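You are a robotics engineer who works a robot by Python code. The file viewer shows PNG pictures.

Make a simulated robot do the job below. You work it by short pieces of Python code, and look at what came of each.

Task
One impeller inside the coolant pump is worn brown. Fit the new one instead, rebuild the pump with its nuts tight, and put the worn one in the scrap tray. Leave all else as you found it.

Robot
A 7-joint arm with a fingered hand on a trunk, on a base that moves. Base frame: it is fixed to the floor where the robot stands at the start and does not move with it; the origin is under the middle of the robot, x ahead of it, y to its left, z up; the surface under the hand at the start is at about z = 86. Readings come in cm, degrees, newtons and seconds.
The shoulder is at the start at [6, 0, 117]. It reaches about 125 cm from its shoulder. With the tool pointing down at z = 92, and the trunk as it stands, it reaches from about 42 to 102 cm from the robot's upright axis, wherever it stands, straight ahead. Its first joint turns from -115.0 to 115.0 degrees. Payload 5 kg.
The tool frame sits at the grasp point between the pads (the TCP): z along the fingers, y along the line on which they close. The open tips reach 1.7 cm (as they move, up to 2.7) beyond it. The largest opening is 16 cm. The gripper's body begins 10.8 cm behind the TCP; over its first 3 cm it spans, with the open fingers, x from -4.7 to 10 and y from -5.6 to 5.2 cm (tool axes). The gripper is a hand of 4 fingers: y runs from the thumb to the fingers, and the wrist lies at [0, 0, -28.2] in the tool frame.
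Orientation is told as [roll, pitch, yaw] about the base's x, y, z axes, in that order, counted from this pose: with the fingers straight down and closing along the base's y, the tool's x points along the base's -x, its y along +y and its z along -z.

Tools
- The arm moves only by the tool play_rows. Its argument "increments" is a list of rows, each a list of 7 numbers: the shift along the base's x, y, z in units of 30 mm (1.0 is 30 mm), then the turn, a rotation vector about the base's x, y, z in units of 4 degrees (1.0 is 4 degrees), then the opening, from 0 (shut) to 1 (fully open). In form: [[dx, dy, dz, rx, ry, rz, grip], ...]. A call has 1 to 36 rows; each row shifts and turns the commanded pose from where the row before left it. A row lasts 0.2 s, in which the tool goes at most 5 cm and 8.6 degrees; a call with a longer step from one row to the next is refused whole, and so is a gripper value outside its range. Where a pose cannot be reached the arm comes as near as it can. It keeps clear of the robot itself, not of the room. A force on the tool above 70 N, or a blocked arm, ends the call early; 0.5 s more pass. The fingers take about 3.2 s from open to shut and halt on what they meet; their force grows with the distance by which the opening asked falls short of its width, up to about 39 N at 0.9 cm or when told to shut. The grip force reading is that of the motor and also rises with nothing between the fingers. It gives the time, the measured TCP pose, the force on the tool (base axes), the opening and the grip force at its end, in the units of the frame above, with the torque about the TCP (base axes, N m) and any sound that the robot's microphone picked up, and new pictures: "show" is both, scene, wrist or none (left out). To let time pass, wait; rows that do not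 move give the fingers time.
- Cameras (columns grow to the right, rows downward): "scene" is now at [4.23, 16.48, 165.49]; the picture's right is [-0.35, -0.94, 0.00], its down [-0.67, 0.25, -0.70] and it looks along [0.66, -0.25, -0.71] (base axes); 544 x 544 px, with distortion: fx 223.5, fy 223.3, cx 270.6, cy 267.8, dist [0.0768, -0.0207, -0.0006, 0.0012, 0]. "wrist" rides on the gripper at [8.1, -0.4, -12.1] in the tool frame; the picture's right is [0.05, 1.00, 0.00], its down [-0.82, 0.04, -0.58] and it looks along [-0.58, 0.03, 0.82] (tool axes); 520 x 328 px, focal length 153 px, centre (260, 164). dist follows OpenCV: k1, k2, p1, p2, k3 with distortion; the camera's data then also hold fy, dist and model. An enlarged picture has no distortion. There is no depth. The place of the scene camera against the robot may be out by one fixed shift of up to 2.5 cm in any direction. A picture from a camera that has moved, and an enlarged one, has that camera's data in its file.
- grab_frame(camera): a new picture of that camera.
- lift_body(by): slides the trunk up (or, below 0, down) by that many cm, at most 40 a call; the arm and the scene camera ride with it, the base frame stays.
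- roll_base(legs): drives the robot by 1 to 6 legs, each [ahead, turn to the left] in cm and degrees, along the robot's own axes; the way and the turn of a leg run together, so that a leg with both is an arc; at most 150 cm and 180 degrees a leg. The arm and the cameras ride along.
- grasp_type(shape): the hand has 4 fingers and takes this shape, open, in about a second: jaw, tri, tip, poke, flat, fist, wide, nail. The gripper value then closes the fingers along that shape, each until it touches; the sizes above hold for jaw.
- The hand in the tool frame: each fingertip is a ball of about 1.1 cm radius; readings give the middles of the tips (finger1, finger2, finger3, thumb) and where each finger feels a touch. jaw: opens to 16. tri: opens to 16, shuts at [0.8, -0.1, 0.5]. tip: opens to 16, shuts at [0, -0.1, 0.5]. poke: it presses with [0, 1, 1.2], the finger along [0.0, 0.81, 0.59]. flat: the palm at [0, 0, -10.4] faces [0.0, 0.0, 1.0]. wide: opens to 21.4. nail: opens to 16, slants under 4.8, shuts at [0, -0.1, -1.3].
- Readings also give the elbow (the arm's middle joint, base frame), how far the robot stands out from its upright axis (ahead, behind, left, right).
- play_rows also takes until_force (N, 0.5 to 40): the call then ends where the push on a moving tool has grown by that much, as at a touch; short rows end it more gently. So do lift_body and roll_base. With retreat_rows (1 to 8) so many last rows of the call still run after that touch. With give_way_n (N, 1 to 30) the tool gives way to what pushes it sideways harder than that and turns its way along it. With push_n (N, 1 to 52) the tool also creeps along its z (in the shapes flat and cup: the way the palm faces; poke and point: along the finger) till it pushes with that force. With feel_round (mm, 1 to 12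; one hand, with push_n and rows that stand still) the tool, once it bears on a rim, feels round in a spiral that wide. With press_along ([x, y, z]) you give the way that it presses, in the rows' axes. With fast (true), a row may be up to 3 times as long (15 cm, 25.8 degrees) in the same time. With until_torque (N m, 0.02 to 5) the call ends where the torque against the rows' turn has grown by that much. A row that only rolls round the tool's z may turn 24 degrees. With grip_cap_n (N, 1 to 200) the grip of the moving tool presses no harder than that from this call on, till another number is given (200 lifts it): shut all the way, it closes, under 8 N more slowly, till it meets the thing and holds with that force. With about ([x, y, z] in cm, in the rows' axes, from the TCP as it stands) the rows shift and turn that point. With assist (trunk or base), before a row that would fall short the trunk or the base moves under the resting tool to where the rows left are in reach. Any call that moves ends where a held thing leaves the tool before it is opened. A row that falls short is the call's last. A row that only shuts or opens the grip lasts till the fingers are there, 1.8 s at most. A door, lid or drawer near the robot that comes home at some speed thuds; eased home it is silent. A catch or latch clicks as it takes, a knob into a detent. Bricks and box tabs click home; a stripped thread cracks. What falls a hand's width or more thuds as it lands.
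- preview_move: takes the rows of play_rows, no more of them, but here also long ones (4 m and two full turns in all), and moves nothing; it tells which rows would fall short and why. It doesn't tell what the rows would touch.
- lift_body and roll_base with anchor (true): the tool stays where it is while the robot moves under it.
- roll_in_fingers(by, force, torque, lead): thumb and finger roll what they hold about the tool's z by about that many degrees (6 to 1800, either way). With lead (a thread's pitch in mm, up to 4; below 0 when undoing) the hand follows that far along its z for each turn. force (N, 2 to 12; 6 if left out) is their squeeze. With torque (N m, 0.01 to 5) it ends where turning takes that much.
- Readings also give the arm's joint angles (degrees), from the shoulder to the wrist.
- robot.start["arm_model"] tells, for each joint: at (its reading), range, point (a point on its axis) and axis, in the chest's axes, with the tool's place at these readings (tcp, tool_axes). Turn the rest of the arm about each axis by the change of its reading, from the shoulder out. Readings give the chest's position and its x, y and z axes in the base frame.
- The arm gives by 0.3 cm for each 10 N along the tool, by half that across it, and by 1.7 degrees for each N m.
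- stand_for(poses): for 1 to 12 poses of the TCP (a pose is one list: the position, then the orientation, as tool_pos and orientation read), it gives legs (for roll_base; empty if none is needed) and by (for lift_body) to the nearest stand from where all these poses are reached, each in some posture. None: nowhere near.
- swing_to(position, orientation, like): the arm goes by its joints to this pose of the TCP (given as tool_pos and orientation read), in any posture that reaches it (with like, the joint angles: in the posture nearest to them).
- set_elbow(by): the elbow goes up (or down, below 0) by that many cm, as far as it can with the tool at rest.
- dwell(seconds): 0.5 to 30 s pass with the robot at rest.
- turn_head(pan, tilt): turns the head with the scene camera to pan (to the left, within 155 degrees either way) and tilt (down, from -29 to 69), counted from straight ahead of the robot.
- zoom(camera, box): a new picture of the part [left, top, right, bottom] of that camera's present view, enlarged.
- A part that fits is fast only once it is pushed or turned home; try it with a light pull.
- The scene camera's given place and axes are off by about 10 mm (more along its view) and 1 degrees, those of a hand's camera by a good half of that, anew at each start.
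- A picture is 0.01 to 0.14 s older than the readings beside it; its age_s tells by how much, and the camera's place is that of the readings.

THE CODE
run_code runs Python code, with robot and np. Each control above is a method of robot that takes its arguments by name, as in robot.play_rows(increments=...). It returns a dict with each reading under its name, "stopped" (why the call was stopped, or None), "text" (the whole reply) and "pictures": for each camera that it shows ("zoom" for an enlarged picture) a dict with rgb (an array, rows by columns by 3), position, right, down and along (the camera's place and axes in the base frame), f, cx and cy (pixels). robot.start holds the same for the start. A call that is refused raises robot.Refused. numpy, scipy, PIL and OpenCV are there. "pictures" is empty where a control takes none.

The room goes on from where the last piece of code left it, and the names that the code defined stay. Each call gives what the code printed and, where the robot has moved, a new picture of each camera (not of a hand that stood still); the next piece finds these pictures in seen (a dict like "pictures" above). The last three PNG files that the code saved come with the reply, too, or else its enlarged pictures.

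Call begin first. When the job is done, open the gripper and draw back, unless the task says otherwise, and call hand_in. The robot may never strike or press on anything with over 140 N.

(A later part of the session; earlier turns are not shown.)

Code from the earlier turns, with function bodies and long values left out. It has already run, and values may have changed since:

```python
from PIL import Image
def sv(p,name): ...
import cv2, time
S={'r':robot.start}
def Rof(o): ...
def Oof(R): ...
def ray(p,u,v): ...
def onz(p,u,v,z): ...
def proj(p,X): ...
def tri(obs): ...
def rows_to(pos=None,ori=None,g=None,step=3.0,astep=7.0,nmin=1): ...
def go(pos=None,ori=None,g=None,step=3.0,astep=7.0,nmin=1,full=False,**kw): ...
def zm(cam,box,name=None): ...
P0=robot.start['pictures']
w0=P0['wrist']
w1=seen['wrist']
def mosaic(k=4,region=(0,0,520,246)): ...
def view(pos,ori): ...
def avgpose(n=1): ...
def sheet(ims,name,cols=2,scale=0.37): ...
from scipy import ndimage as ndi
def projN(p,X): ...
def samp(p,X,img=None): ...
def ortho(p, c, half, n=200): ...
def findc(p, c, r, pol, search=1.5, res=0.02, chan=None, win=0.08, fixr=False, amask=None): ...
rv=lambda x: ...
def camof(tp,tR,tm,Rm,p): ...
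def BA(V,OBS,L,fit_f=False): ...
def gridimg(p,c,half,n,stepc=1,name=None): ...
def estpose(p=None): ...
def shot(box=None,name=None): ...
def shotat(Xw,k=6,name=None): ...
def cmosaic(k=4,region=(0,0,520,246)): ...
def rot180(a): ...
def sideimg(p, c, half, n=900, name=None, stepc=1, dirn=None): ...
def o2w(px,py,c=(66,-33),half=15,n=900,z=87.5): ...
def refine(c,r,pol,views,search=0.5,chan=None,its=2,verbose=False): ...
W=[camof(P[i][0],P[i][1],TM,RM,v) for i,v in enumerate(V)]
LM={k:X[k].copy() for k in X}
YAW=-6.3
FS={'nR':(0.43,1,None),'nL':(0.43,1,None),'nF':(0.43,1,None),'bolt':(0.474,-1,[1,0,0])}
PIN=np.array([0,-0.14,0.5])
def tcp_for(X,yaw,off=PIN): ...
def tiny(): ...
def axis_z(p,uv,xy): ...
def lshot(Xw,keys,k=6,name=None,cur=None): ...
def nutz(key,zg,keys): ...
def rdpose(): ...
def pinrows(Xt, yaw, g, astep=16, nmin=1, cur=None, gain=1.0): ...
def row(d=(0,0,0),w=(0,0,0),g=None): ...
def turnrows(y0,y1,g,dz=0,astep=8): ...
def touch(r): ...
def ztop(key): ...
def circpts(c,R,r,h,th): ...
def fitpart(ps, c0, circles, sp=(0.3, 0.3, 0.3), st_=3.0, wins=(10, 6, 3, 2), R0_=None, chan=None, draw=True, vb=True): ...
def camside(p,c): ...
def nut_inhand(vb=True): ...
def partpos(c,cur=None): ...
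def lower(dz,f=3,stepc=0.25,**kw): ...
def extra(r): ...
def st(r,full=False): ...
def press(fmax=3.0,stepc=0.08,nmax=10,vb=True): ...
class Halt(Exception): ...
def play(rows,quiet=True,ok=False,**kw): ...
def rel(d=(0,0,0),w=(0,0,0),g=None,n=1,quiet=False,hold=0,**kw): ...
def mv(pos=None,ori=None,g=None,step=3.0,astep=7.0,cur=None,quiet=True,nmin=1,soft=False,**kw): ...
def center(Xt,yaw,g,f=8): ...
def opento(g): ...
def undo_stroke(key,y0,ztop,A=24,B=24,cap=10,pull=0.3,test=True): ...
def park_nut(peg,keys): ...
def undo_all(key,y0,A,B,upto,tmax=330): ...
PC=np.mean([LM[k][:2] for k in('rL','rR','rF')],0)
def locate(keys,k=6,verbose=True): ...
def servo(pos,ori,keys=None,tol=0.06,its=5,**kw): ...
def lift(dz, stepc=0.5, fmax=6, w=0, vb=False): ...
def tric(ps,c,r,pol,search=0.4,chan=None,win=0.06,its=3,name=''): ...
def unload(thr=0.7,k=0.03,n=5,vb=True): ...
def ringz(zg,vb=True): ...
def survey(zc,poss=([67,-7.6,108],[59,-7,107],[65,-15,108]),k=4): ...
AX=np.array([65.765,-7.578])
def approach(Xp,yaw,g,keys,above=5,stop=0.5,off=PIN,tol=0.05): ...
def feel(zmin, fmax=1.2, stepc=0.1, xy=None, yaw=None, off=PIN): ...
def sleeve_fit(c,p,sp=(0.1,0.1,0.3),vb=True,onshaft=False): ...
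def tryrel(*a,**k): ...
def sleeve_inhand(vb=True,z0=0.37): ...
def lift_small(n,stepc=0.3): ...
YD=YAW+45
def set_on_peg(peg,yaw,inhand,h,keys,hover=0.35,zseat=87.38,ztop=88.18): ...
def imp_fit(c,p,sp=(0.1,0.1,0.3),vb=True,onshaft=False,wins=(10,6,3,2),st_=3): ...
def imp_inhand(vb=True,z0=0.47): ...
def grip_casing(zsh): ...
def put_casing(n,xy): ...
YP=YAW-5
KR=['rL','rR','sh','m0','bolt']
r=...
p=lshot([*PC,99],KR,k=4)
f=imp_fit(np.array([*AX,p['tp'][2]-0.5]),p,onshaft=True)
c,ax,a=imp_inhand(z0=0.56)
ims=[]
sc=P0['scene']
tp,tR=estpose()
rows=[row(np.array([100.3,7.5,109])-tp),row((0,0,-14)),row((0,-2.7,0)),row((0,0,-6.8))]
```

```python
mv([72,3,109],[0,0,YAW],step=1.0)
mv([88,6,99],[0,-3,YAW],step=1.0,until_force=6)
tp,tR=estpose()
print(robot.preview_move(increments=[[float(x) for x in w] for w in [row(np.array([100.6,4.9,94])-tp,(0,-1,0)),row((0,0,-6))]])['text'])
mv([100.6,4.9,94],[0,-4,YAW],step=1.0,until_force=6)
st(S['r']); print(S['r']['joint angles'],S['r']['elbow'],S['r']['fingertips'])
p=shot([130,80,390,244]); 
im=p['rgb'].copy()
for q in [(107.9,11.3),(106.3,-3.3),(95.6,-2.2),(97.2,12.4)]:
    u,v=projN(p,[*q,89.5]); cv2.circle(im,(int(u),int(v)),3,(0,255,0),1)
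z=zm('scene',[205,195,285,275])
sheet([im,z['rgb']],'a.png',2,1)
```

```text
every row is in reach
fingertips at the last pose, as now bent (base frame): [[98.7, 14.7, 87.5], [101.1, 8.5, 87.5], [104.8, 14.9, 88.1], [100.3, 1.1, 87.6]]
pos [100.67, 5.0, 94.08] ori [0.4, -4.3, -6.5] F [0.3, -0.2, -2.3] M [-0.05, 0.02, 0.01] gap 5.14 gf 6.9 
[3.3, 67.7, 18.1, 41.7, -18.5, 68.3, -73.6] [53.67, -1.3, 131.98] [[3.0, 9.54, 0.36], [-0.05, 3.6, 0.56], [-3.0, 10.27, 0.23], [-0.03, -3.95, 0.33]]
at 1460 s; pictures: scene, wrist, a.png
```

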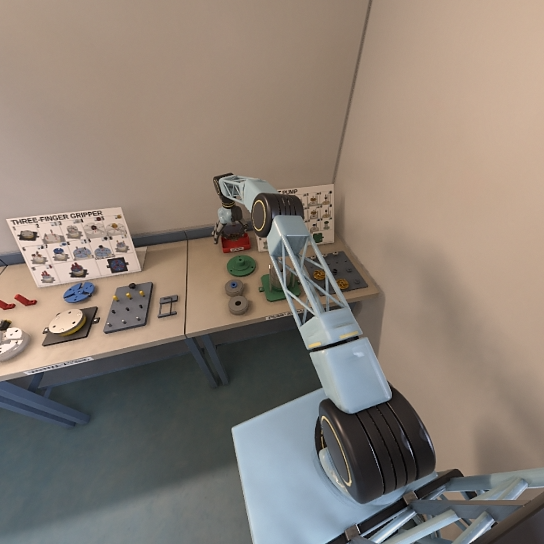

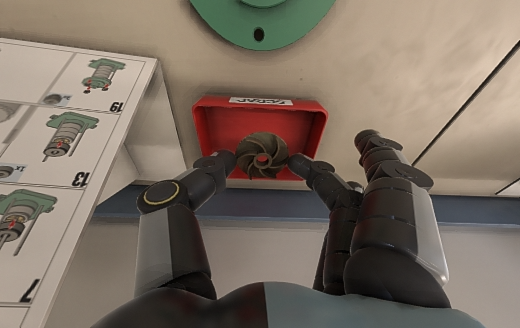

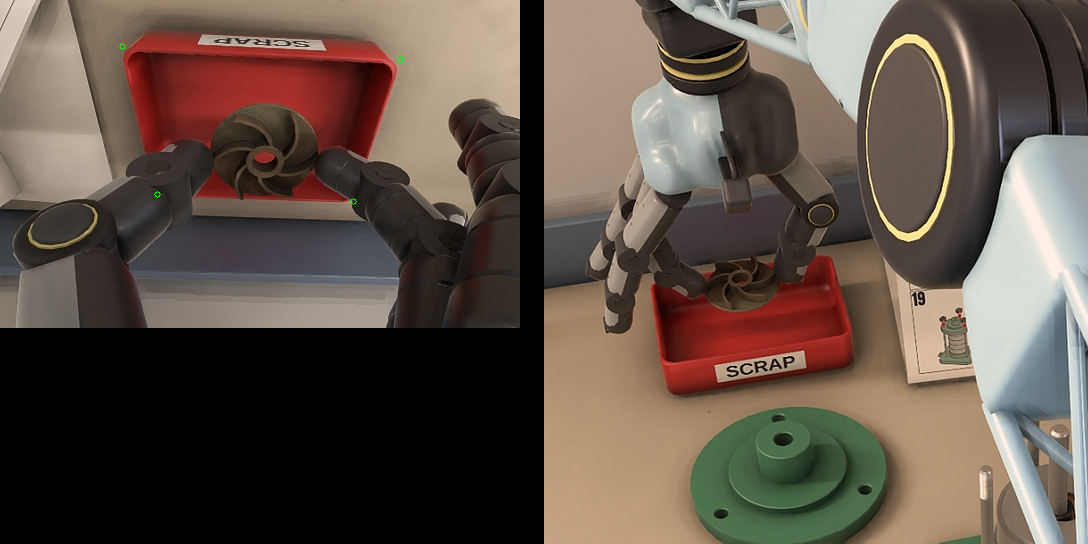

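```python
mv([100.7,4.5,92.2],[0,-4,YAW],step=0.6,until_force=4)
for i in range(16):
    r=rel((0,0,-0.28),hold=2,quiet=True); print(r['tool_pos'],r['mean force'],touch(r))
    if r['mean force'][2]>0.2 or np.hypot(*r['mean force'][:2])>1.2 or r['tool_pos'][2]<88.25: break
p=shot([130,80,390,244]); z=zm('scene',[205,205,275,275]); sheet([p['rgb'],z['rgb']],'a.png',2,1)
```

```text
[100.78, 4.51, 92.07] [-0.19, 0.15, -1.23] ['touch: [-, [0.04, 2.82, 0.78], -, [-0.12, -2.76, 0.5]]']
[100.66, 4.41, 91.69] [0.0, 0.26, -0.59] ['touch: [-, [0.09, 2.81, 0.8], -, [-0.03, -2.79, 0.41]]']
[100.64, 4.53, 91.46] [-0.14, 0.05, -0.58] ['touch: [-, [0.18, 2.71, 0.75], -, [-0.11, -2.7, 0.52]]']
[100.73, 4.46, 91.1] [-0.26, -0.17, -1.43] ['touch: [-, [0.06, 2.81, 0.89], -, [-0.05, -2.78, 0.55]]']
[100.7, 4.51, 90.89] [-0.12, 0.05, -1.16] ['touch: [-, [0.09, 2.79, 0.79], -, [-0.07, -2.77, 0.49]]']
[100.72, 4.56, 90.68] [0.17, 0.19, -1.13] ['touch: [-, [0.11, 2.75, 0.74], -, [-0.09, -2.83, 0.54]]']
[100.54, 4.47, 90.27] [-0.35, 0.37, -0.58] ['touch: [-, [0.09, 2.78, 0.8], -, [-0.09, -2.83, 0.48]]']
[100.63, 4.5, 89.85] [0.37, -0.11, -0.82] ['touch: [-, [0.09, 2.81, 0.82], -, [-0.11, -2.78, 0.49]]']
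[100.66, 4.6, 89.63] [-0.16, 0.36, -0.76] ['touch: [-, [0.11, 2.76, 0.75], -, [-0.06, -2.76, 0.42]]']
[100.67, 4.63, 89.43] [0.18, -0.23, -1.06] ['touch: [-, [0.13, 2.79, 0.83], -, [-0.07, -2.83, 0.54]]']
[100.73, 4.46, 89.02] [0.29, 0.17, -0.36] ['touch: [-, [0.09, 2.81, 0.73], -, [-0.08, -2.81, 0.47]]']
[100.56, 4.4, 88.89] [-0.5, -0.55, -0.6] ['touch: [-, [0.15, 2.84, 0.78], -, [-0.11, -2.8, 0.48]]']
[100.71, 4.51, 88.53] [-0.27, 0.09, -1.18] ['touch: [-, [0.1, 2.73, 0.82], -, [-0.11, -2.81, 0.48]]']
[100.68, 4.53, 88.37] [-0.47, 0.13, -0.72] ['touch: [-, [0.11, 2.91, 0.87], -, [-0.08, -2.81, 0.47]]']
[100.74, 4.45, 88.27] [-0.14, 0.89, 4.75] ['touch: [-, [0.36, 3.23, 1.27], -, [-0.08, -2.83, 0.52]]']
at 1472 s; pictures: scene, wrist, a.png
```

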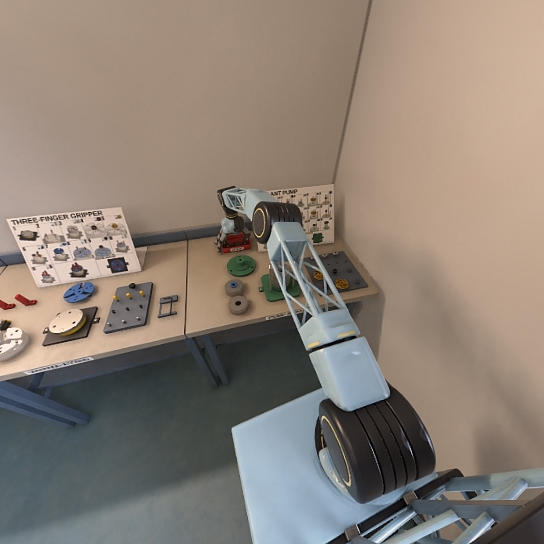

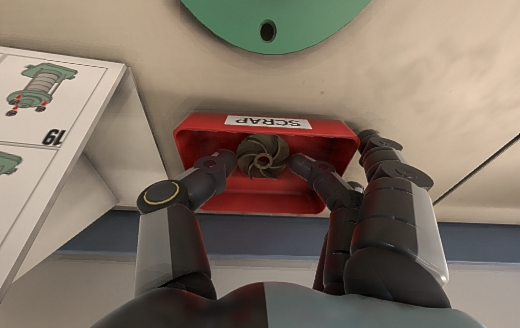

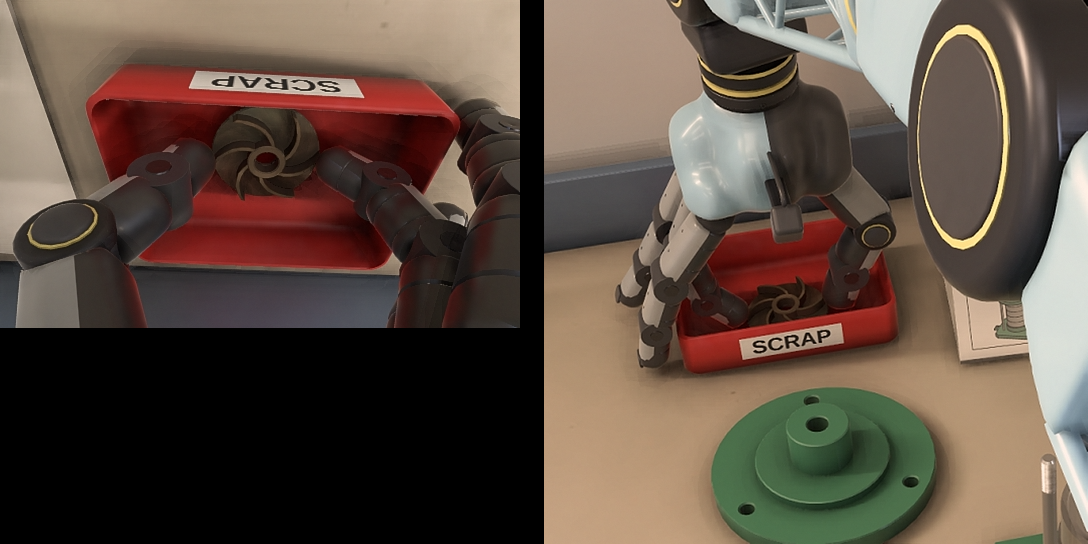

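```python
rel((0,0,0.15),quiet=True); r=opento(0.39); print(touch(r),r['wrist_force'])
rel((0,0,6),n=12,until_force=4)
mv([92,6,99],[0,0,YAW],step=1.5)
p=shotat([101.7,4.5,87],3.5); 
im=p['rgb'].copy()
for q in [(107.9,11.3),(106.3,-3.3),(95.6,-2.2),(97.2,12.4)]:
    u,v=projN(p,[*q,89.5]); cv2.circle(im,(int(u),int(v)),3,(0,255,0),1)
mv([74,0,111],[0,0,YAW])
z=zm('scene',[210,220,260,270]); sheet([im,z['rgb']],'a.png',2,1)
```

```text
['touch: [-, [0.58, 4.39, 1.79], -, -]'] [1.0, -2.3, 2.8]
pos [100.54, 4.48, 94.17] ori [-0.2, -4.2, -6.1] F [-0.5, -0.7, 0.3] M [0.0, 0.01, 0.01] gap 6.23 gf 0.0
at 1481 s; pictures: scene, wrist, a.png
```

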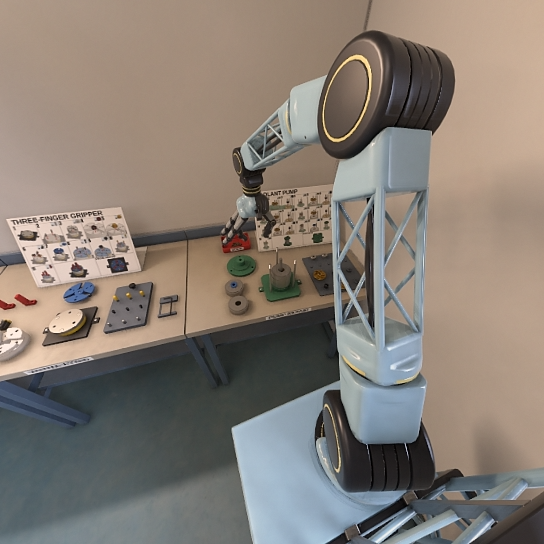

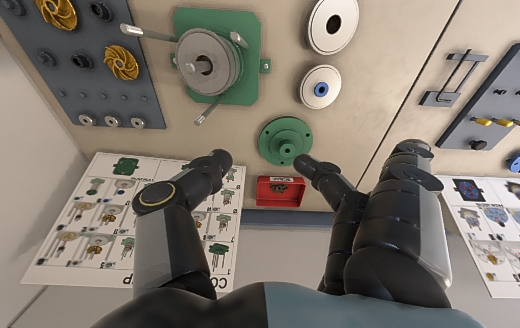

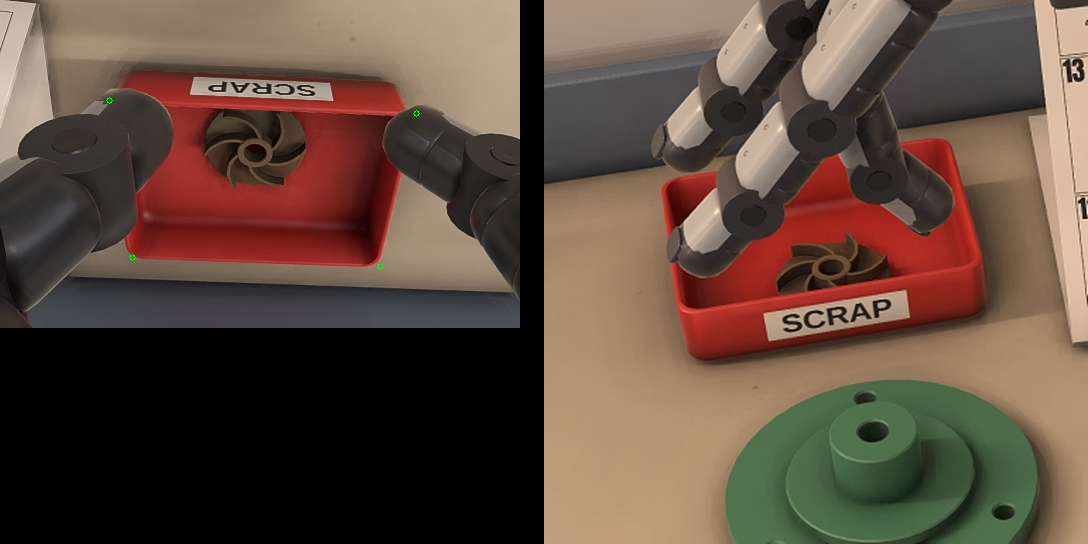

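```python
def pick_imp(xy,keys):
    mv([xy[0],xy[1]-1,110],[0,0,YD],g=0.42)
    mv(tcp_for([*xy,94],YD),[0,0,YD],step=1.5,until_force=5)
    p=lshot([*xy,88],keys,k=4); f=imp_fit(np.array([*xy,88.38]),p,sp=(0.15,0.15,0.03),st_=1); c=f['c'][:2]
    approach([*c,88.2],YD,0.41,keys,above=3,stop=0.15)
    feel(88.18,xy=c,fmax=0.8,stepc=0.08)
    r=play([row(g=0.3)]*4,grip_cap_n=8); st(r); print(touch(r),r['fingertips'])
    unload(vb=False); z0=locate(keys)[0][2]-88.38
    lift_small(5,0.33); rel((0,0,3),n=4,quiet=True)
    print('z0',z0); return z0
z0=pick_imp(LM['imp'][:2],['b5','b2','m3','m4','m2'])
c,ax,a=imp_inhand(z0=z0); Image.fromarray(a).save('a.png')
```

```text
fit [ 64.651 -27.05   88.363] tilt [-0.1 -0. ] med px 0.63 [(28, 28), (30, 30), (30, 30), (30, 30), (60, 60), (25, 28)]
servo 1 err [-0.08  0.03 -0.22] [-0.19  0.09 -0.18] F [0.0, -0.1, 0.3]
servo 4 err [ 0.07  0.04 -0.03] [0.36 0.25 0.28] F [-0.1, -0.4, -0.2]
pinch at [ 64.66 -26.98  88.09] [0.04, -0.01, -0.22] []
pos [64.51, -26.86, 88.61] ori [-0.5, -0.1, 38.4] F [-0.02, -0.14, -0.05] M [-0.02, 0.0, -0.01] gap 5.11 gf 7.7 
['touch: [-, [0.0, 2.86, 0.58], -, [0.06, -2.76, 0.42]]'] [[2.97, 9.92, 0.33], [-0.04, 3.58, 0.55], [-2.98, 10.48, 0.03], [-0.02, -3.91, 0.4]]
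loc [ 64.586 -26.92   88.629] [-4.500e-01 -1.000e-02  3.837e+01] corr [ 0.   -0.04  0.04] ['b2', 'm3', 'm4'] res 1.6
[(89.02, [0.25, -0.33, -0.73], 5.1), (89.26, [0.0, 0.0, -0.63], 5.1), (89.66, [0.21, -0.39, -0.73], 5.1), (89.9, [0.5, 0.1, -0.93], 5.1), (90.29, [-0.24, -0.21, -0.62], 5.1)]
['touch: [-, [0.02, 2.82, 0.72], -, [-0.05, -2.79, 0.42]]']
z0 0.24860419358911656
hub top in tool [-0.04 -0.03  0.35] tilt [-0.1 -0.2] 0.26
at 1505 s; pictures: scene, wrist, a.png
```

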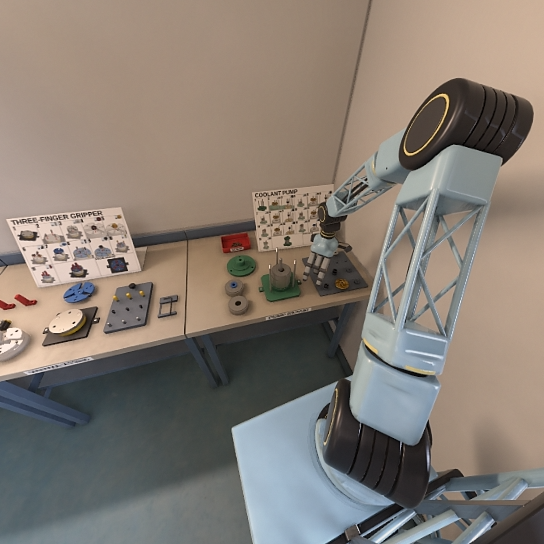

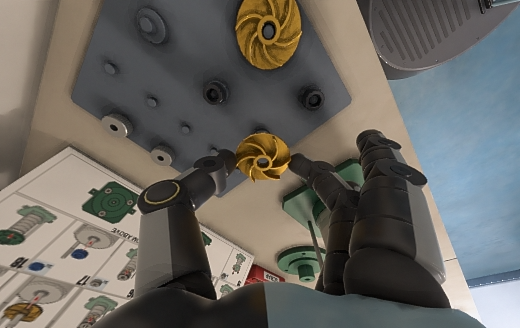

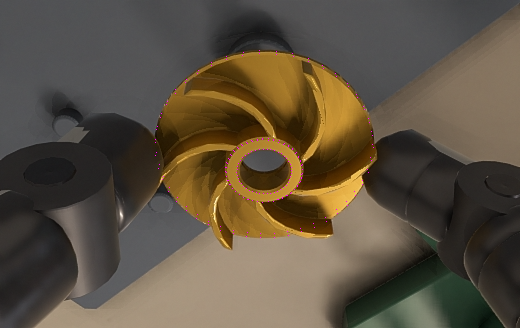

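```python
def over_shaft(yaw,inhand,h,xy=None,zb=104.3):
    xy=AX if xy is None else xy
    c,ax,a=inhand(); cb=c-h*ax
    T=tcp_for([*xy,zb],yaw,cb)
    mv(T+[0,0,1.0],[0,0,yaw],step=0.8,until_force=3)
    cur=servo(T,[0,0,yaw],KR,tol=0.05,its=6)
    r=rel(hold=4,quiet=True); w=r['mean force'][2]
    return cb,w
def slide(cb,w,z_to,stepc,xy=None,fstop=1.3,k=0.3):
    xy=AX if xy is None else xy; out=[]
    for i in range(60):
        X=partpos(cb)
        if X[2]<=z_to+0.04: break
        F=np.array(S['r'].get('mean force',[0,0,0]))
        e=k*(xy-X[:2]) if np.linalg.norm(F[:2])<0.7 else np.clip(0.03*F[:2],-0.08,0.08)
        r=rel((e[0],e[1],-min(stepc,X[2]-z_to+0.02)),hold=3,quiet=True); F=np.array(r['mean force'])
        out.append((round(float(partpos(cb)[2]),2),F.round(1).tolist()))
        if F[2]-w>fstop: print(out[-8:]); print('touch at',partpos(cb).round(2),touch(r)); return False
    print(out[-8:]); return True
mv([64,-26,110],[0,0,YD],step=1.2,until_force=5)
mv([65.7,-8,110],[0,0,YP],step=1.2,astep=3)
cb,w=over_shaft(YP,lambda:imp_inhand(z0=0.3),1.0); print(cb,w)
ok=slide(cb,w,103.0,0.15)
b=shotat([*PC,103.5],4,'a.png')
```

```text
hub top in tool [-0.02 -0.03  0.32] tilt [-0.2 -0.2] 0.27
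servo 1 err [-0.02  0.01 -0.  ] [ 0.19 -0.35 -0.34] F [-0.5, -0.3, -1.1]
[-0.0179458  -0.02899963  1.32386313] -0.86
[(104.02, [0.1, 0.1, -0.7]), (103.92, [0.1, 0.1, -0.5]), (103.72, [0.2, 0.1, -1.1]), (103.57, [-0.1, 0.0, -0.8]), (103.52, [-0.1, 0.1, -0.7]), (103.38, [0.8, 0.3, 0.2]), (103.16, [0.4, -0.5, -0.8]), (103.03, [-0.4, -1.5, -0.3])]
at 1528 s; pictures: scene, wrist, a.png
```

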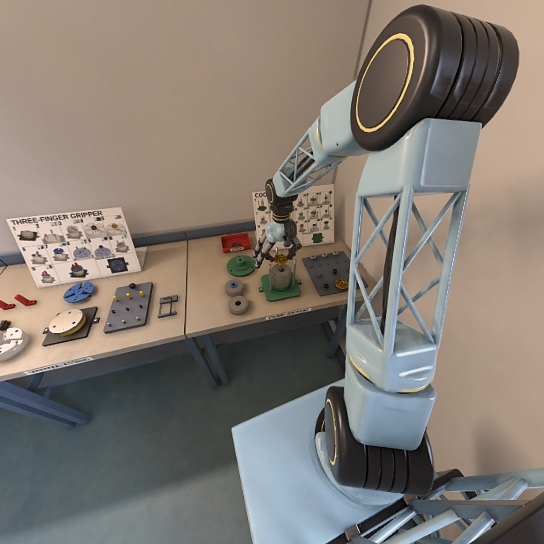

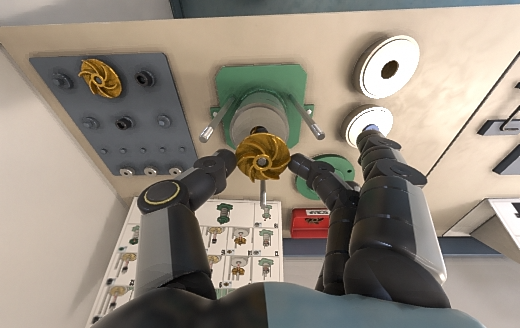

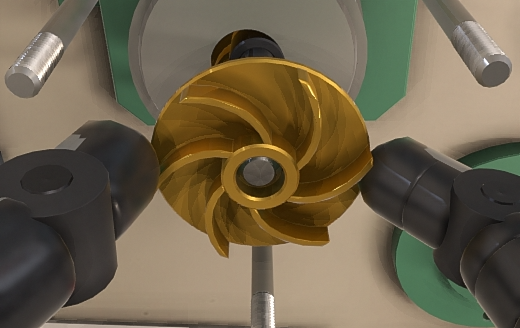

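```python
ok=slide(cb,w,97.8,0.3,fstop=2.0); print(ok)
if ok: ok=slide(cb,w,96.9,0.12,fstop=1.5)
print(S['r']['fingertips'])
p=lshot([*PC,98],KR,k=4); f=imp_fit(np.array([*AX,p['tp'][2]-0.32]),p,onshaft=True); print(p['tp'])
Image.fromarray(f['im'][0]).save('a.png')
```

```text
[(99.83, [0.1, 0.0, -1.2]), (99.52, [2.0, -0.5, 0.0]), (99.16, [0.6, 0.1, -0.6]), (98.84, [-0.0, 0.1, -0.8]), (98.62, [1.3, -0.4, -0.6]), (98.19, [1.0, -0.4, -0.8]), (97.84, [0.0, -0.2, -0.8]), (97.8, [-0.0, -0.4, -1.1])]
True
[(97.73, [-0.2, 0.1, -0.8]), (97.58, [2.1, 0.5, -0.1]), (97.5, [0.9, 0.5, -0.9]), (97.37, [0.1, -0.8, -0.6]), (97.3, [-0.2, -0.4, 0.4]), (97.29, [-0.5, -0.2, 3.0])]
touch at [65.81 -7.6  97.29] ['touch: [-, [-0.03, 2.94, 0.96], -, [0.02, -3.0, 0.59]]']
[[2.95, 9.72, 0.39], [-0.03, 3.6, 0.58], [-3.07, 9.98, 0.34], [-0.02, -3.91, 0.4]]
fit [65.883 -7.553 98.235] tilt [-2.3  1. ] med px 0.31 [(28, 28), (30, 30), (30, 30)]
[65.87009834 -7.51035143 98.61035012]
at 1549 s; pictures: scene, wrist, a.png
```

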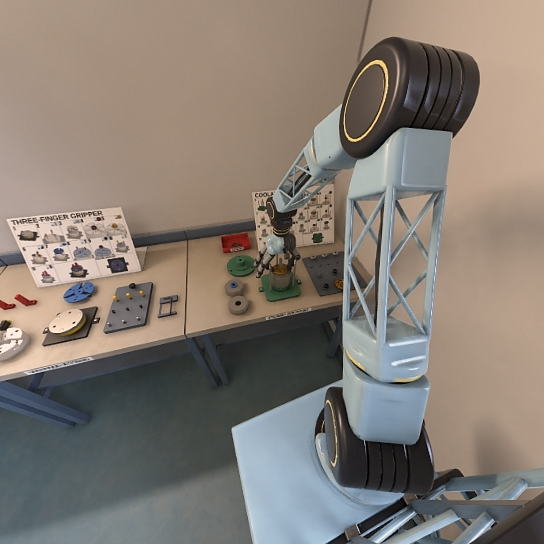

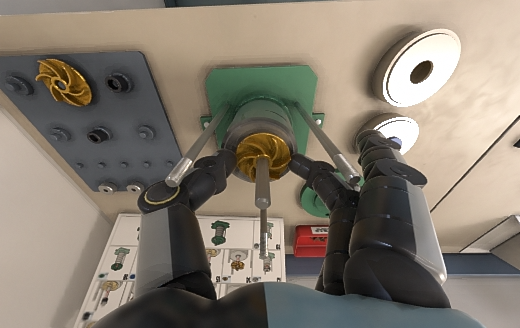

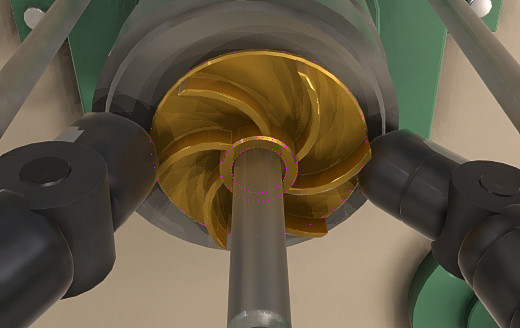

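```python
rel((0,0,0.1),quiet=True); opento(0.42); rel((0,0,10),n=14,quiet=True,until_force=4)
opento(0.6)
TOPV=survey(98.0,k=5)
tric(TOPV,[*AX,97.27],2.9,-1,search=0.2,chan=[1,0,-1],name='disc (stage 5 was 99.67)')
tric(TOPV,[*AX,98.08],0.98,0,search=0.2,name='hub')
c3,_=tric(TOPV,[*AX,96.8],4.2,0,search=0.25,name='shoulder')
sheet([p['rgb'] for p in TOPV],'a.png',3,1)
```

```text
disc (stage 5 was 99.67) [65.804 -7.588 97.277] r [np.float64(2.901), np.float64(2.904), np.float64(2.895)] rms [np.float64(0.005), np.float64(0.005), np.float64(0.005)] [0.01, 0.01, 0.01]
hub [65.795 -7.589 98.074] r [np.float64(1.001), np.float64(1.002), np.float64(1.0)] rms [np.float64(0.0), np.float64(0.005), np.float64(0.005)] [0.01, 0.0, 0.01]
shoulder [65.734 -7.914 96.751] r [np.float64(4.196), np.float64(4.195), np.float64(4.194)] rms [np.float64(0.005), np.float64(0.005), np.float64(0.005)] [0.01, 0.01, 0.01]
at 1560 s; pictures: scene, wrist, a.png
```

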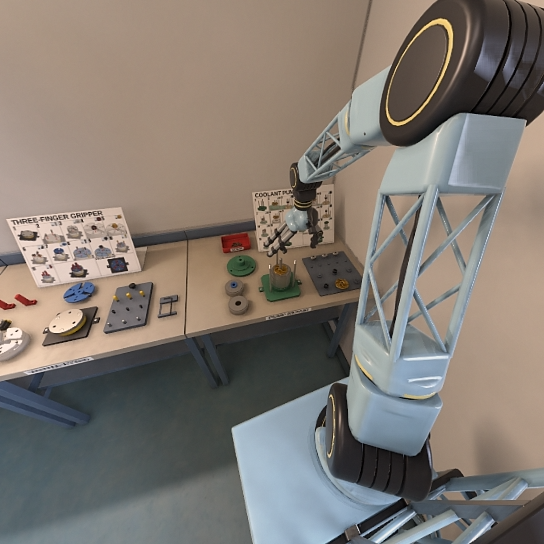

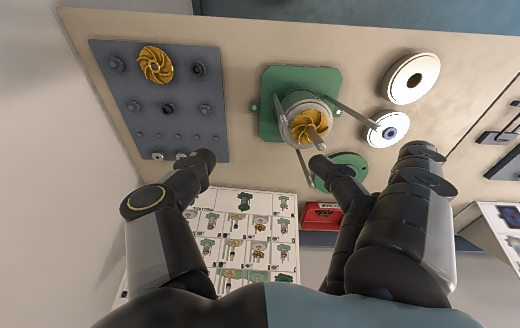

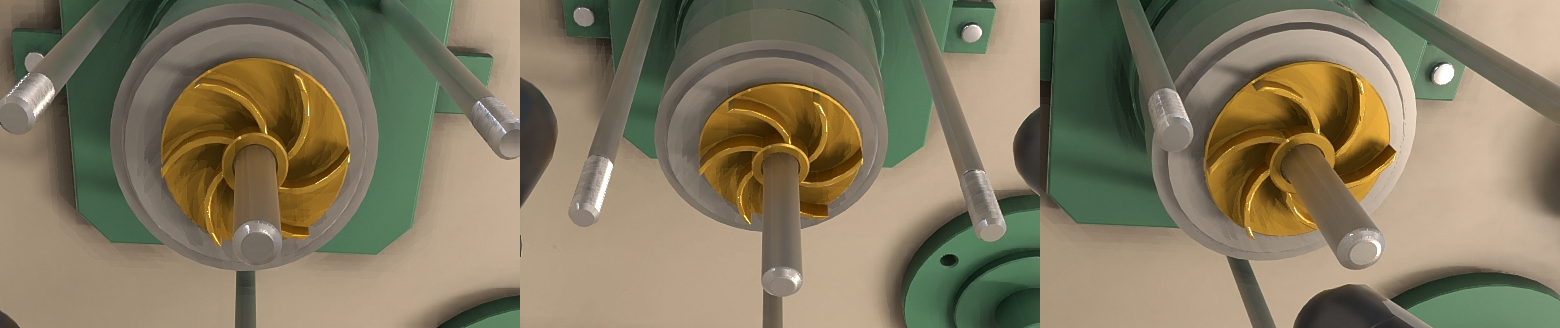

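```python
def side_offsets(p,zs,r=4.2,ctr=None,vb=True):
    # sideways offset of an upright cylinder from its two outlines
    ctr=AX if ctr is None else ctr
    d=ctr-p['position'][:2]; D=np.linalg.norm(d); d=d/D; lf=np.array([-d[1],d[0]])
    out=[]
    for z in zs:
        es=[]
        for s in (1,-1):
            ts=np.arange(-0.6,0.6,0.01); zz=np.arange(-0.5,0.51,0.05)
            n=-d*(r/D)+s*lf*np.sqrt(1-(r/D)**2)
            X=np.zeros((len(zz),len(ts),3)); X[...,:2]=ctr+(r+ts)[None,:,None]*n; X[...,2]=z+zz[:,None]
            v=samp(p,X).astype(float); g=np.linalg.norm(np.gradient(ndi.gaussian_filter1d(v.mean(0),2,axis=0),axis=0),axis=1)
            es.append((ts[g.argmax()],g.max()))
        out.append((z,round(es[0][0],2),round(-es[1][0],2),round(es[0][1],1),round(es[1][1],1)))
    if vb: print('left dir',lf.round(2)); [print('  ',*o) for o in out]
    return out
mv([60,-7,112],[0,0,YAW],g=0.8); mv([52,-6.1,108],[0,-8,YAW]); mv([52,-6.1,101],[0,-12,YAW],until_force=5)
p=lshot([*AX,93],KR+['b2','m1'],k=4)
side_offsets(p,[95.6,93.2,90.8]); side_offsets(p,[88.7],r=4.6)
sideimg(p,[*AX,93],6.5,800,'a.png')
```

```text
left dir [0.07 1.  ]
   95.6 -0.34 -0.33 9.6 15.9
   93.2 -0.17 -0.16 11.8 3.3
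   90.8 -0.13 -0.17 10.3 3.8
left dir [0.07 1.  ]
   88.7 0.01 -0.02 6.8 9.0
at 1566 s; pictures: scene, wrist, a.png
```

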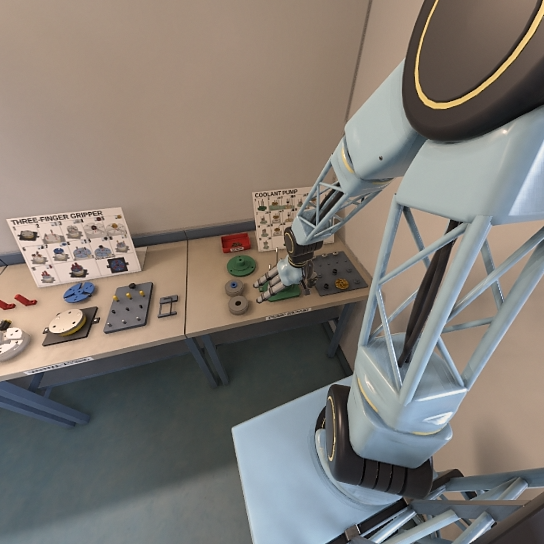

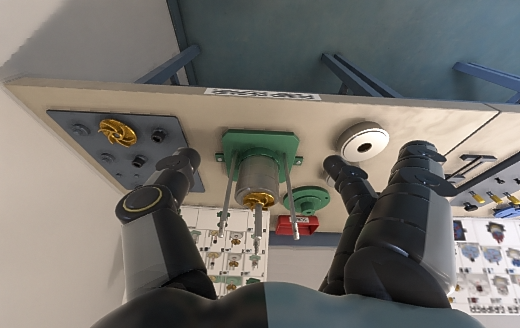

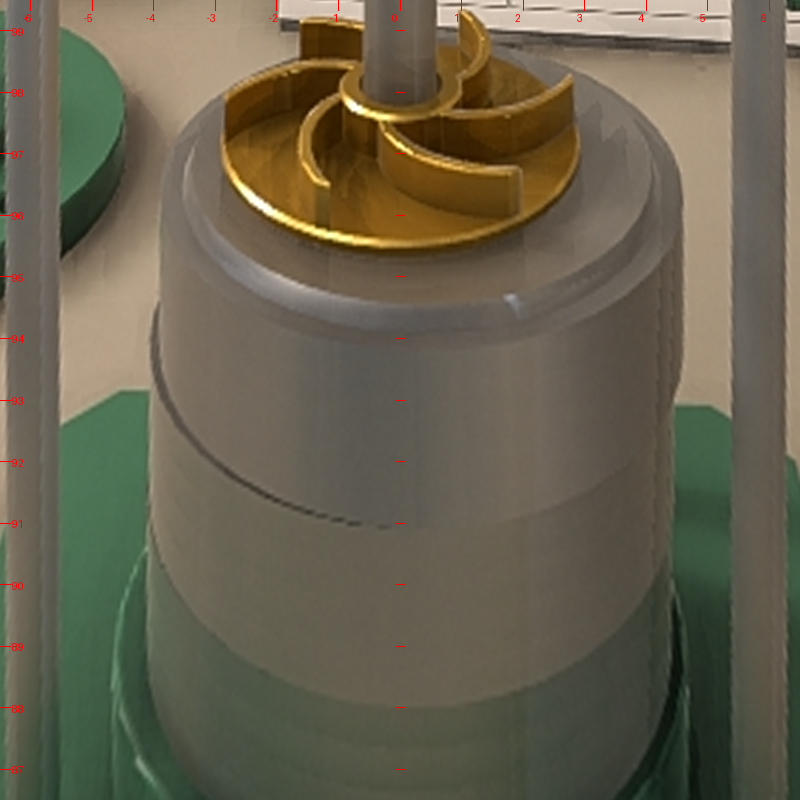

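```python
mv([52,-6.1,110],[0,-8,YAW]); mv([65,-8,111],[0,0,YP],g=0.6)
def casing_xy(zsh,vb=True,guess=None):
    c=np.array([*(AX if guess is None else guess),zsh]); p=lshot(c,KR,k=3.5); a=camside(p,c)
    f=fitpart(p,c,[(4.2,0,0,[(a-65,a+65),(a+130,a+230)]),(3.68,0.27,0,[(a-65,a+65),(a+130,a+230)])],sp=(0.3,0.3,0.03),st_=0.3,wins=(8,5,3,2),vb=False)
    if vb: print('casing off axis',(f['c'][:2]-AX).round(2),'z',f['c'][2].round(2),'med',round(f['med'],2),'pinch',(p['tp']+p['tR']@PIN).round(2))
    return f
approach([65.75,-7.85,97.2],YP,0.59,KR,above=10,stop=0.0)
print(touch(S['r']),S['r']['fingertips'])
f=casing_xy(96.77,guess=np.array([65.73,-7.91])); Image.fromarray(f['im'][0]).save('a.png')
```

```text
servo 3 err [-0.03 -0.1  -0.02] [ 0.01  0.33 -0.  ] F [-0.2, 0.0, 0.1]
servo 0 err [-0.02  0.03 -0.07] [-0.15 -0.21  0.01] F [0.1, 0.3, 0.8]
[] [[3.04, 12.36, -1.35], [-0.02, 5.78, 0.72], [-3.0, 12.46, -1.45], [-0.07, -5.97, 0.44]]
casing off axis [-0.04 -0.34] z 96.77 med 0.26 pinch [65.77 -7.88 97.27]
at 1576 s; pictures: scene, wrist, a.png
```

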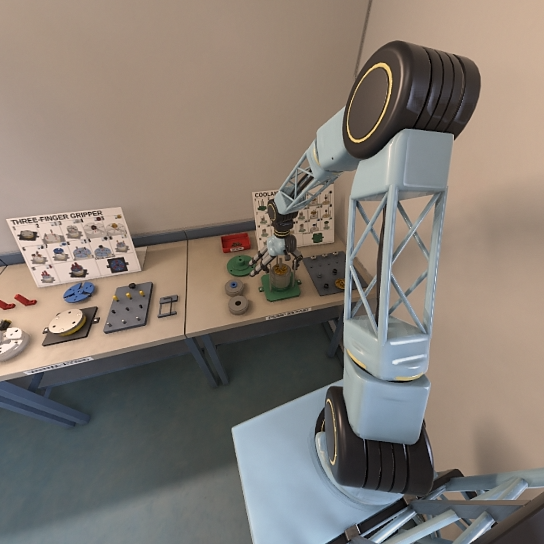

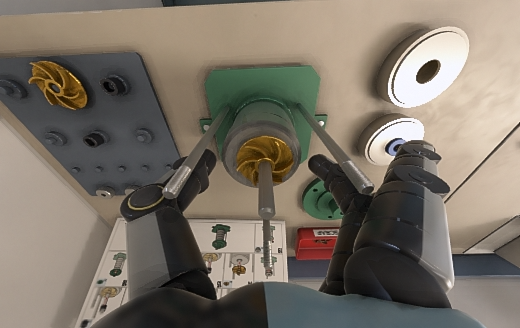

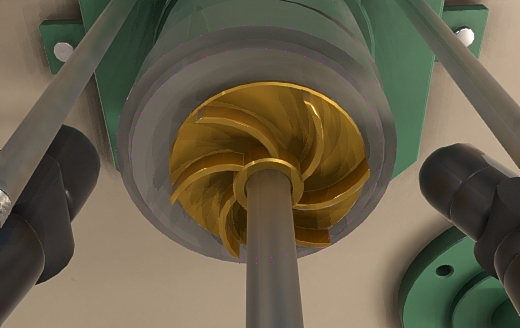

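```python
UY=Rof([0,0,YP])[:2,1]
def nudge(sign,target,zsh,guess,maxn=22,fmax=7):
    off=np.array(guess,float)
    for i in range(maxn):
        X=partpos(PIN); e=0.3*(AX[0]+0.12*(X[1]-AX[1])-X[0])
        r=tryrel((e,sign*0.12,0.3*(97.15-X[2])),hold=3,quiet=True); F=np.array(r.get('mean force',r['wrist_force']))
        if touch(r) or abs(F[1])>0.6:
            f=casing_xy(zsh,vb=False,guess=AX+off); off=f['c'][:2]-AX
            print(partpos(PIN).round(2),F,'off',off.round(2),touch(r))
            if sign*(off[1]-target)>-0.03 or np.abs(F).max()>fmax: break
    return off
off=nudge(1,0.16,96.77,[-0.04,-0.34]); tiny()
```

```text
[65.76 -7.19 97.21] [ 0.04 -0.27 -0.21] off [-0.05 -0.34] ['touch: [-, -, -, [-0.1, -5.12, 1.07]]']
[65.8  -7.12 97.2 ] [-0.48 -0.64  0.25] off [-0.04 -0.32] ['touch: [-, -, -, [-0.14, -5.11, 1.01]]']
[65.85 -6.96 97.27] [ 0.06 -1.49  1.06] off [-0.01 -0.13] ['touch: [-, -, -, [-0.03, -5.06, 1.08]]']
[65.85 -6.99 97.18] [-0.43 -1.78  1.57] off [0.02 0.01] ['touch: [-, -, -, [-0.12, -5.05, 1.03]]']
[65.88 -6.72 97.27] [-0.66 -1.99  1.27] off [0.03 0.02] ['touch: [-, -, -, [-0.07, -5.01, 0.96]]']
[65.83 -6.7  97.26] [-0.2  -2.9   2.57] off [0.02 0.01] ['touch: [-, -, -, [-0.09, -5.07, 1.03]]']
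[65.83 -6.6  97.17] [-0.29 -3.54  2.39] off [0.03 0.14] ['touch: [-, -, -, [-0.07, -5.12, 0.94]]']
at 1587 s; pictures: scene, wrist, z.png
```

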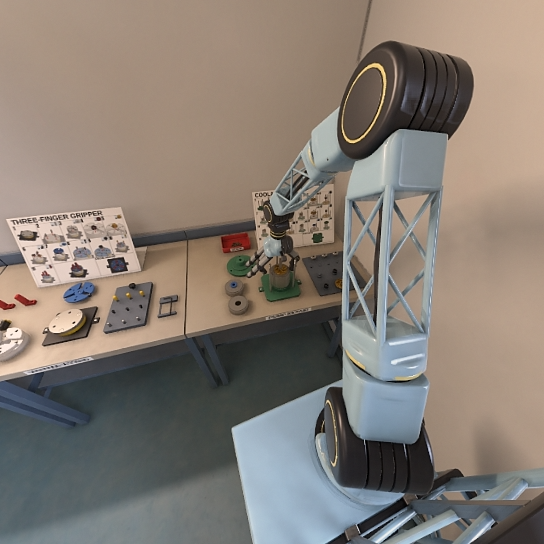

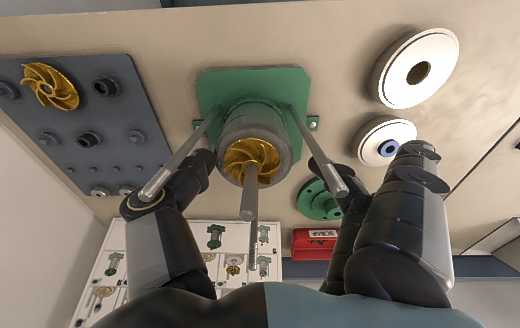

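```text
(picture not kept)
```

```python
def side_check(zs,name='a.png',zc=93):
    mv([60,-7,113],[0,0,YAW],g=0.8); mv([52,-6.1,110],[0,-8,YAW]); mv([52,-6.1,101.5],[0,-12,YAW],until_force=5)
    p=lshot([*AX,zc],KR+['b2','m1'],k=4)
    side_offsets(p,zs); side_offsets(p,[88.7],r=4.6)
    sideimg(p,[*AX,zc],7,500,name)
    mv([52,-6.1,113],[0,-8,YAW]); mv([65,-8,113],[0,0,YP],g=0.6)
rel((0,-0.8,0),n=3,quiet=True); rel((0,0,12),n=12,until_force=4,quiet=True)
side_check([95.6,93.2,90.8])
```

```text
left dir [0.08 1.  ]
   95.6 0.14 0.17 10.1 13.4
   93.2 0.02 -0.01 10.2 3.3
   90.8 0.01 -0.0 7.2 6.3
left dir [0.08 1.  ]
   88.7 0.01 -0.01 7.4 8.4
at 1603 s; pictures: scene, wrist, a.png
```

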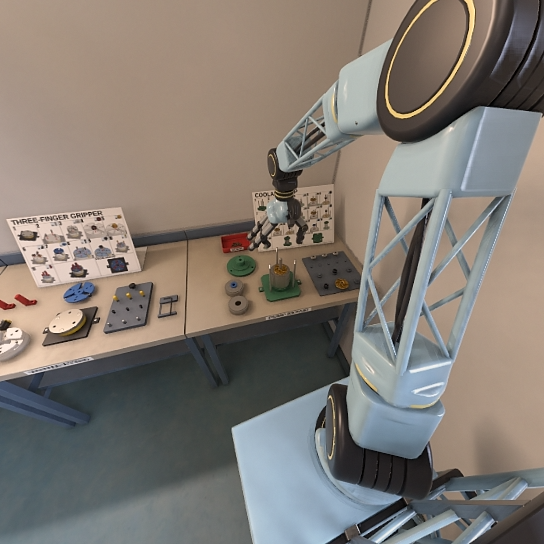

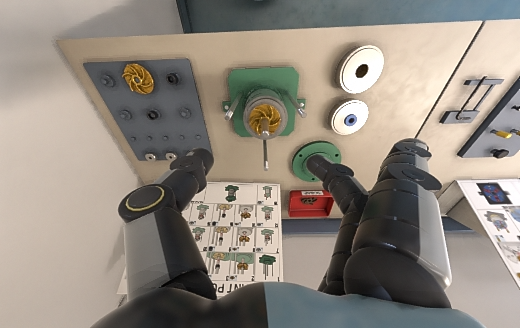

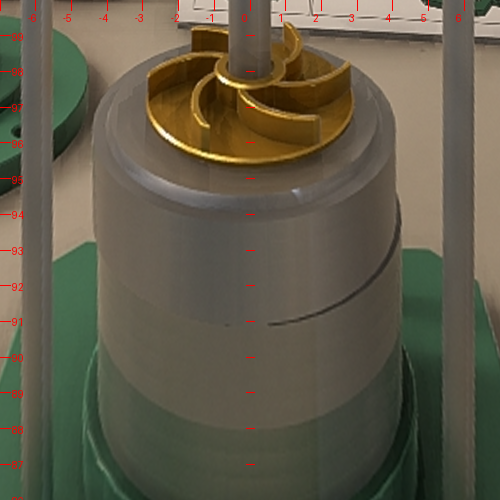

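```python
def nudge(sign,target,zsh,guess,maxn=25,fmax=6,stepc=0.07,zp=None):
    off=np.array(guess,float); zp=zsh+0.4 if zp is None else zp
    for i in range(maxn):
        X=partpos(PIN); e=0.2*(AX[0]+0.12*(X[1]-AX[1])-X[0])
        r=tryrel((e,sign*stepc,0.2*(zp-X[2])),hold=3,quiet=True); F=np.array(r.get('mean force',r['wrist_force']))
        if touch(r) or abs(F[1])>0.6:
            f=casing_xy(zsh,vb=False,guess=AX+off); off=f['c'][:2]-AX
            print(partpos(PIN).round(2),F,'off',off.round(2),touch(r))
            if sign*(off[1]-target)>-0.05 or np.abs(F).max()>fmax: break
    return off
approach([65.77,-7.65,97.2],YP,0.57,KR,above=10,stop=0.0,tol=0.08)
off=nudge(-1,0.0,96.77,[0.03,0.15])
rel((0,0.35,0),n=2,quiet=True); rel((0,0,12),n=12,until_force=4,quiet=True)
f=casing_xy(96.77); Image.fromarray(f['im'][0]).save('a.png')
```

```text
servo 1 err [0.05 0.02 0.03] [ 0.15 -0.06  0.26] F [0.7, -0.2, 0.8]
servo 1 err [-0.02  0.03 -0.01] [-0.36  0.07 -0.18] F [-0.8, -0.4, -0.3]
[65.83 -8.22 97.24] [-0.22  0.31 -0.39] off [0.04 0.15] ['touch: [-, [0.04, 4.69, 1.09], -, -]']
[65.83 -8.22 97.24] [0.02 0.47 0.08] off [0.04 0.16] ['touch: [-, [0.08, 4.67, 1.05], -, -]']
[65.71 -8.26 97.14] [0.53 0.82 0.63] off [0.04 0.16] ['touch: [-, [0.15, 4.76, 1.06], -, -]']
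[65.83 -8.43 97.15] [0.06 1.04 0.3 ] off [0.04 0.03] ['touch: [-, [0.03, 4.76, 0.97], -, -]']
casing off axis [0.01 0.01] z 96.77 med 0.25 pinch [ 65.69  -7.97 109.16]
at 1625 s; pictures: scene, wrist, a.png
```

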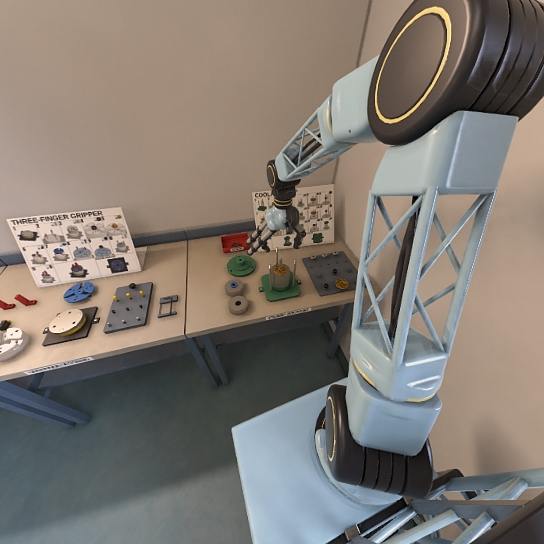

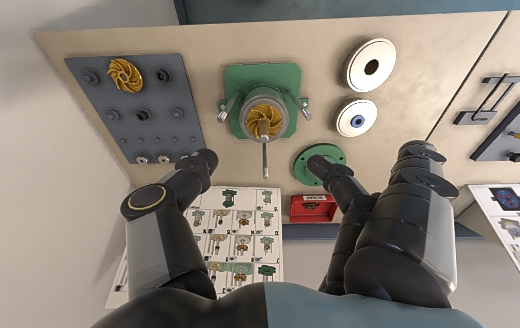

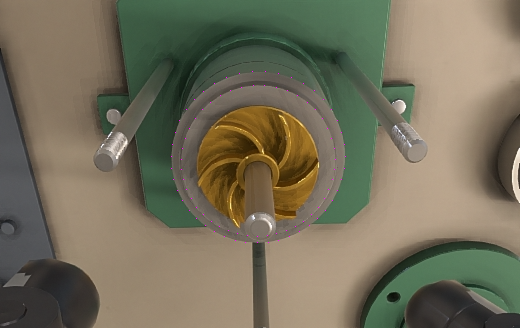

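```python
LM['b0']=np.array([64.622,-27.08,88.18]); FS['b0']=FS['b1']
def pick_sleeve(xy,keys):
    mv([xy[0],xy[1],110],[0,0,YD],g=0.2)
    mv(tcp_for([*xy,93],YD),[0,0,YD],step=1.5,until_force=5)
    p=lshot([*xy,88.5],keys,k=6); f=findc(p,np.array([*xy,88.78]),0.7,0,search=0.3); c=f['X'][:2]; print('sleeve at',c.round(2),f['r'],f['rms'])
    approach([*c,88.4],YD,0.2,keys,above=3,stop=0.0,tol=0.05)
    r=play([row(g=0.06)]*4,grip_cap_n=7); st(r); print(touch(r),r['fingertips'])
    unload(vb=False); z0=locate(keys)[0][2]-88.78
    lift_small(4,0.33); rel((0,0,3),n=4,quiet=True)
    print('z0',z0); return z0
z0=pick_sleeve(LM['b1'][:2],['b5','b2','m3','m4'])
c,ax,a=sleeve_inhand(z0=z0); Image.fromarray(a).save('a.png')
```

```text
sleeve at [ 63.81 -34.64] 0.643284096709063 0.007107444575565723
servo 2 err [-0.04 -0.01 -0.06] [0.2  0.25 0.11] F [-1.0, -0.4, 0.1]
servo 4 err [0.04 0.03 0.02] [-0.22  0.34  0.05] F [0.5, 0.0, -0.4]
pos [63.61, -34.61, 88.85] ori [-0.1, -0.4, 38.5] F [0.15, 0.08, 0.16] M [0.0, -0.01, -0.02] gap 1.85 gf 6.9 
['touch: [-, [0.0, 0.95, 0.44], -, [-0.1, -1.11, 0.44]]'] [[3.05, 9.93, 0.21], [-0.01, 1.75, 0.47], [-3.07, 10.49, 0.13], [-0.01, -1.97, 0.37]]
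loc [ 63.678 -34.561  88.873] [-0.04 -0.4  38.65] corr [ 0.07  0.06 -0.03] ['b5', 'b2'] res 0.7
[(89.25, [0.43, -0.24, -0.03], 1.85), (89.49, [-0.16, -0.19, -0.17], 1.85), (90.01, [0.34, 0.08, -0.08], 1.85), (90.15, [0.04, 0.0, -0.41], 1.85)]
['touch: [-, [-0.06, 0.93, 0.47], -, [-0.15, -1.09, 0.43]]']
z0 0.09308857289371986
sleeve top in tool [-0.1  -0.07  0.04] tilt [-1.   0.4] 0.44
at 1647 s; pictures: scene, wrist, a.png
```

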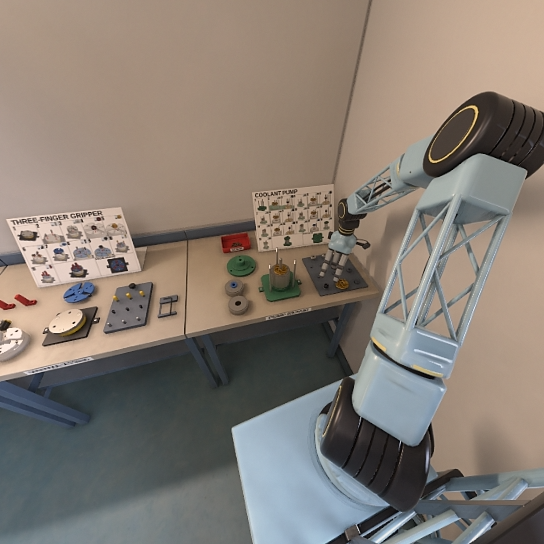

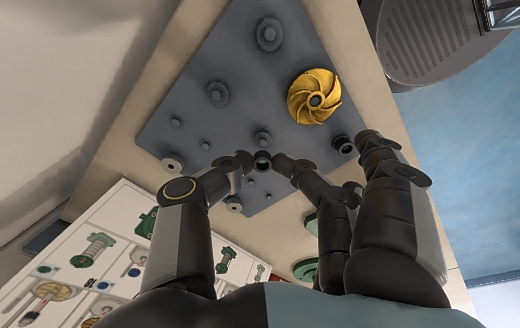

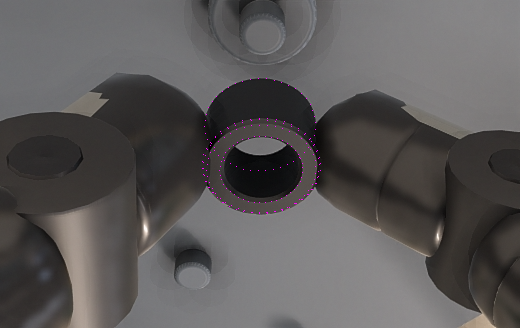

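```python
def sleeve_fit(c,p,sp=(0.1,0.1,0.3),vb=True,onshaft=False):
    a=camside(p,c)
    cs=[(0.92,0,0,[(a-55,a+55)]),(1.0,-0.08,0,[(a-55,a+55)]),(1.0,-1.33,0,[(a-55,a+55)])]
    cs+=[(0.645,0,0,[(a-70,a+70)])] if onshaft else [(0.645,0,0,None),(0.98,-0.06,0,[(a+130,a+230)]),(0.645,-1.4,0,[(a+145,a+215)])]
    return fitpart(p,c,cs,sp=sp,st_=3,wins=(10,6,3,2),vb=vb)
mv([64,-32,110],[0,0,YD],step=1.5,until_force=5)
mv([65.7,-8,110],[0,0,YAW],step=1.2,astep=3)
KR=['rL','rR','sh','b0','m0','bolt']
cb,w=over_shaft(YAW,lambda:sleeve_inhand(z0=z0),1.4); print(cb,w)
c,ax,a=sleeve_inhand(z0=z0)
ok=slide(cb,w,102.9,0.15,fstop=1.5)
b=shotat([*PC,104],6)
sheet([a,b['rgb']],'a.png',2,1)
```

```text
sleeve top in tool [-0.03 -0.04 -0.02] tilt [0.6 1.9] 0.35
servo 1 err [ 0.03 -0.   -0.1 ] [ 0.12 -0.03  0.18] F [0.6, 1.6, -0.9]
[-0.04478132 -0.08959257  1.37688287] -0.29
sleeve top in tool [-0.03 -0.04 -0.03] tilt [0.6 1.9] 0.4
[(103.81, [-0.4, -0.3, -0.2]), (103.65, [0.1, 0.1, -0.2]), (103.62, [0.3, -0.4, 0.2]), (103.25, [-0.1, -0.1, -0.1]), (103.35, [0.2, -0.2, -0.3]), (103.17, [-0.1, -0.5, -0.3]), (103.0, [0.2, -0.7, -0.2]), (102.78, [0.4, -0.1, -0.2])]
at 1672 s; pictures: scene, wrist, a.png
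```

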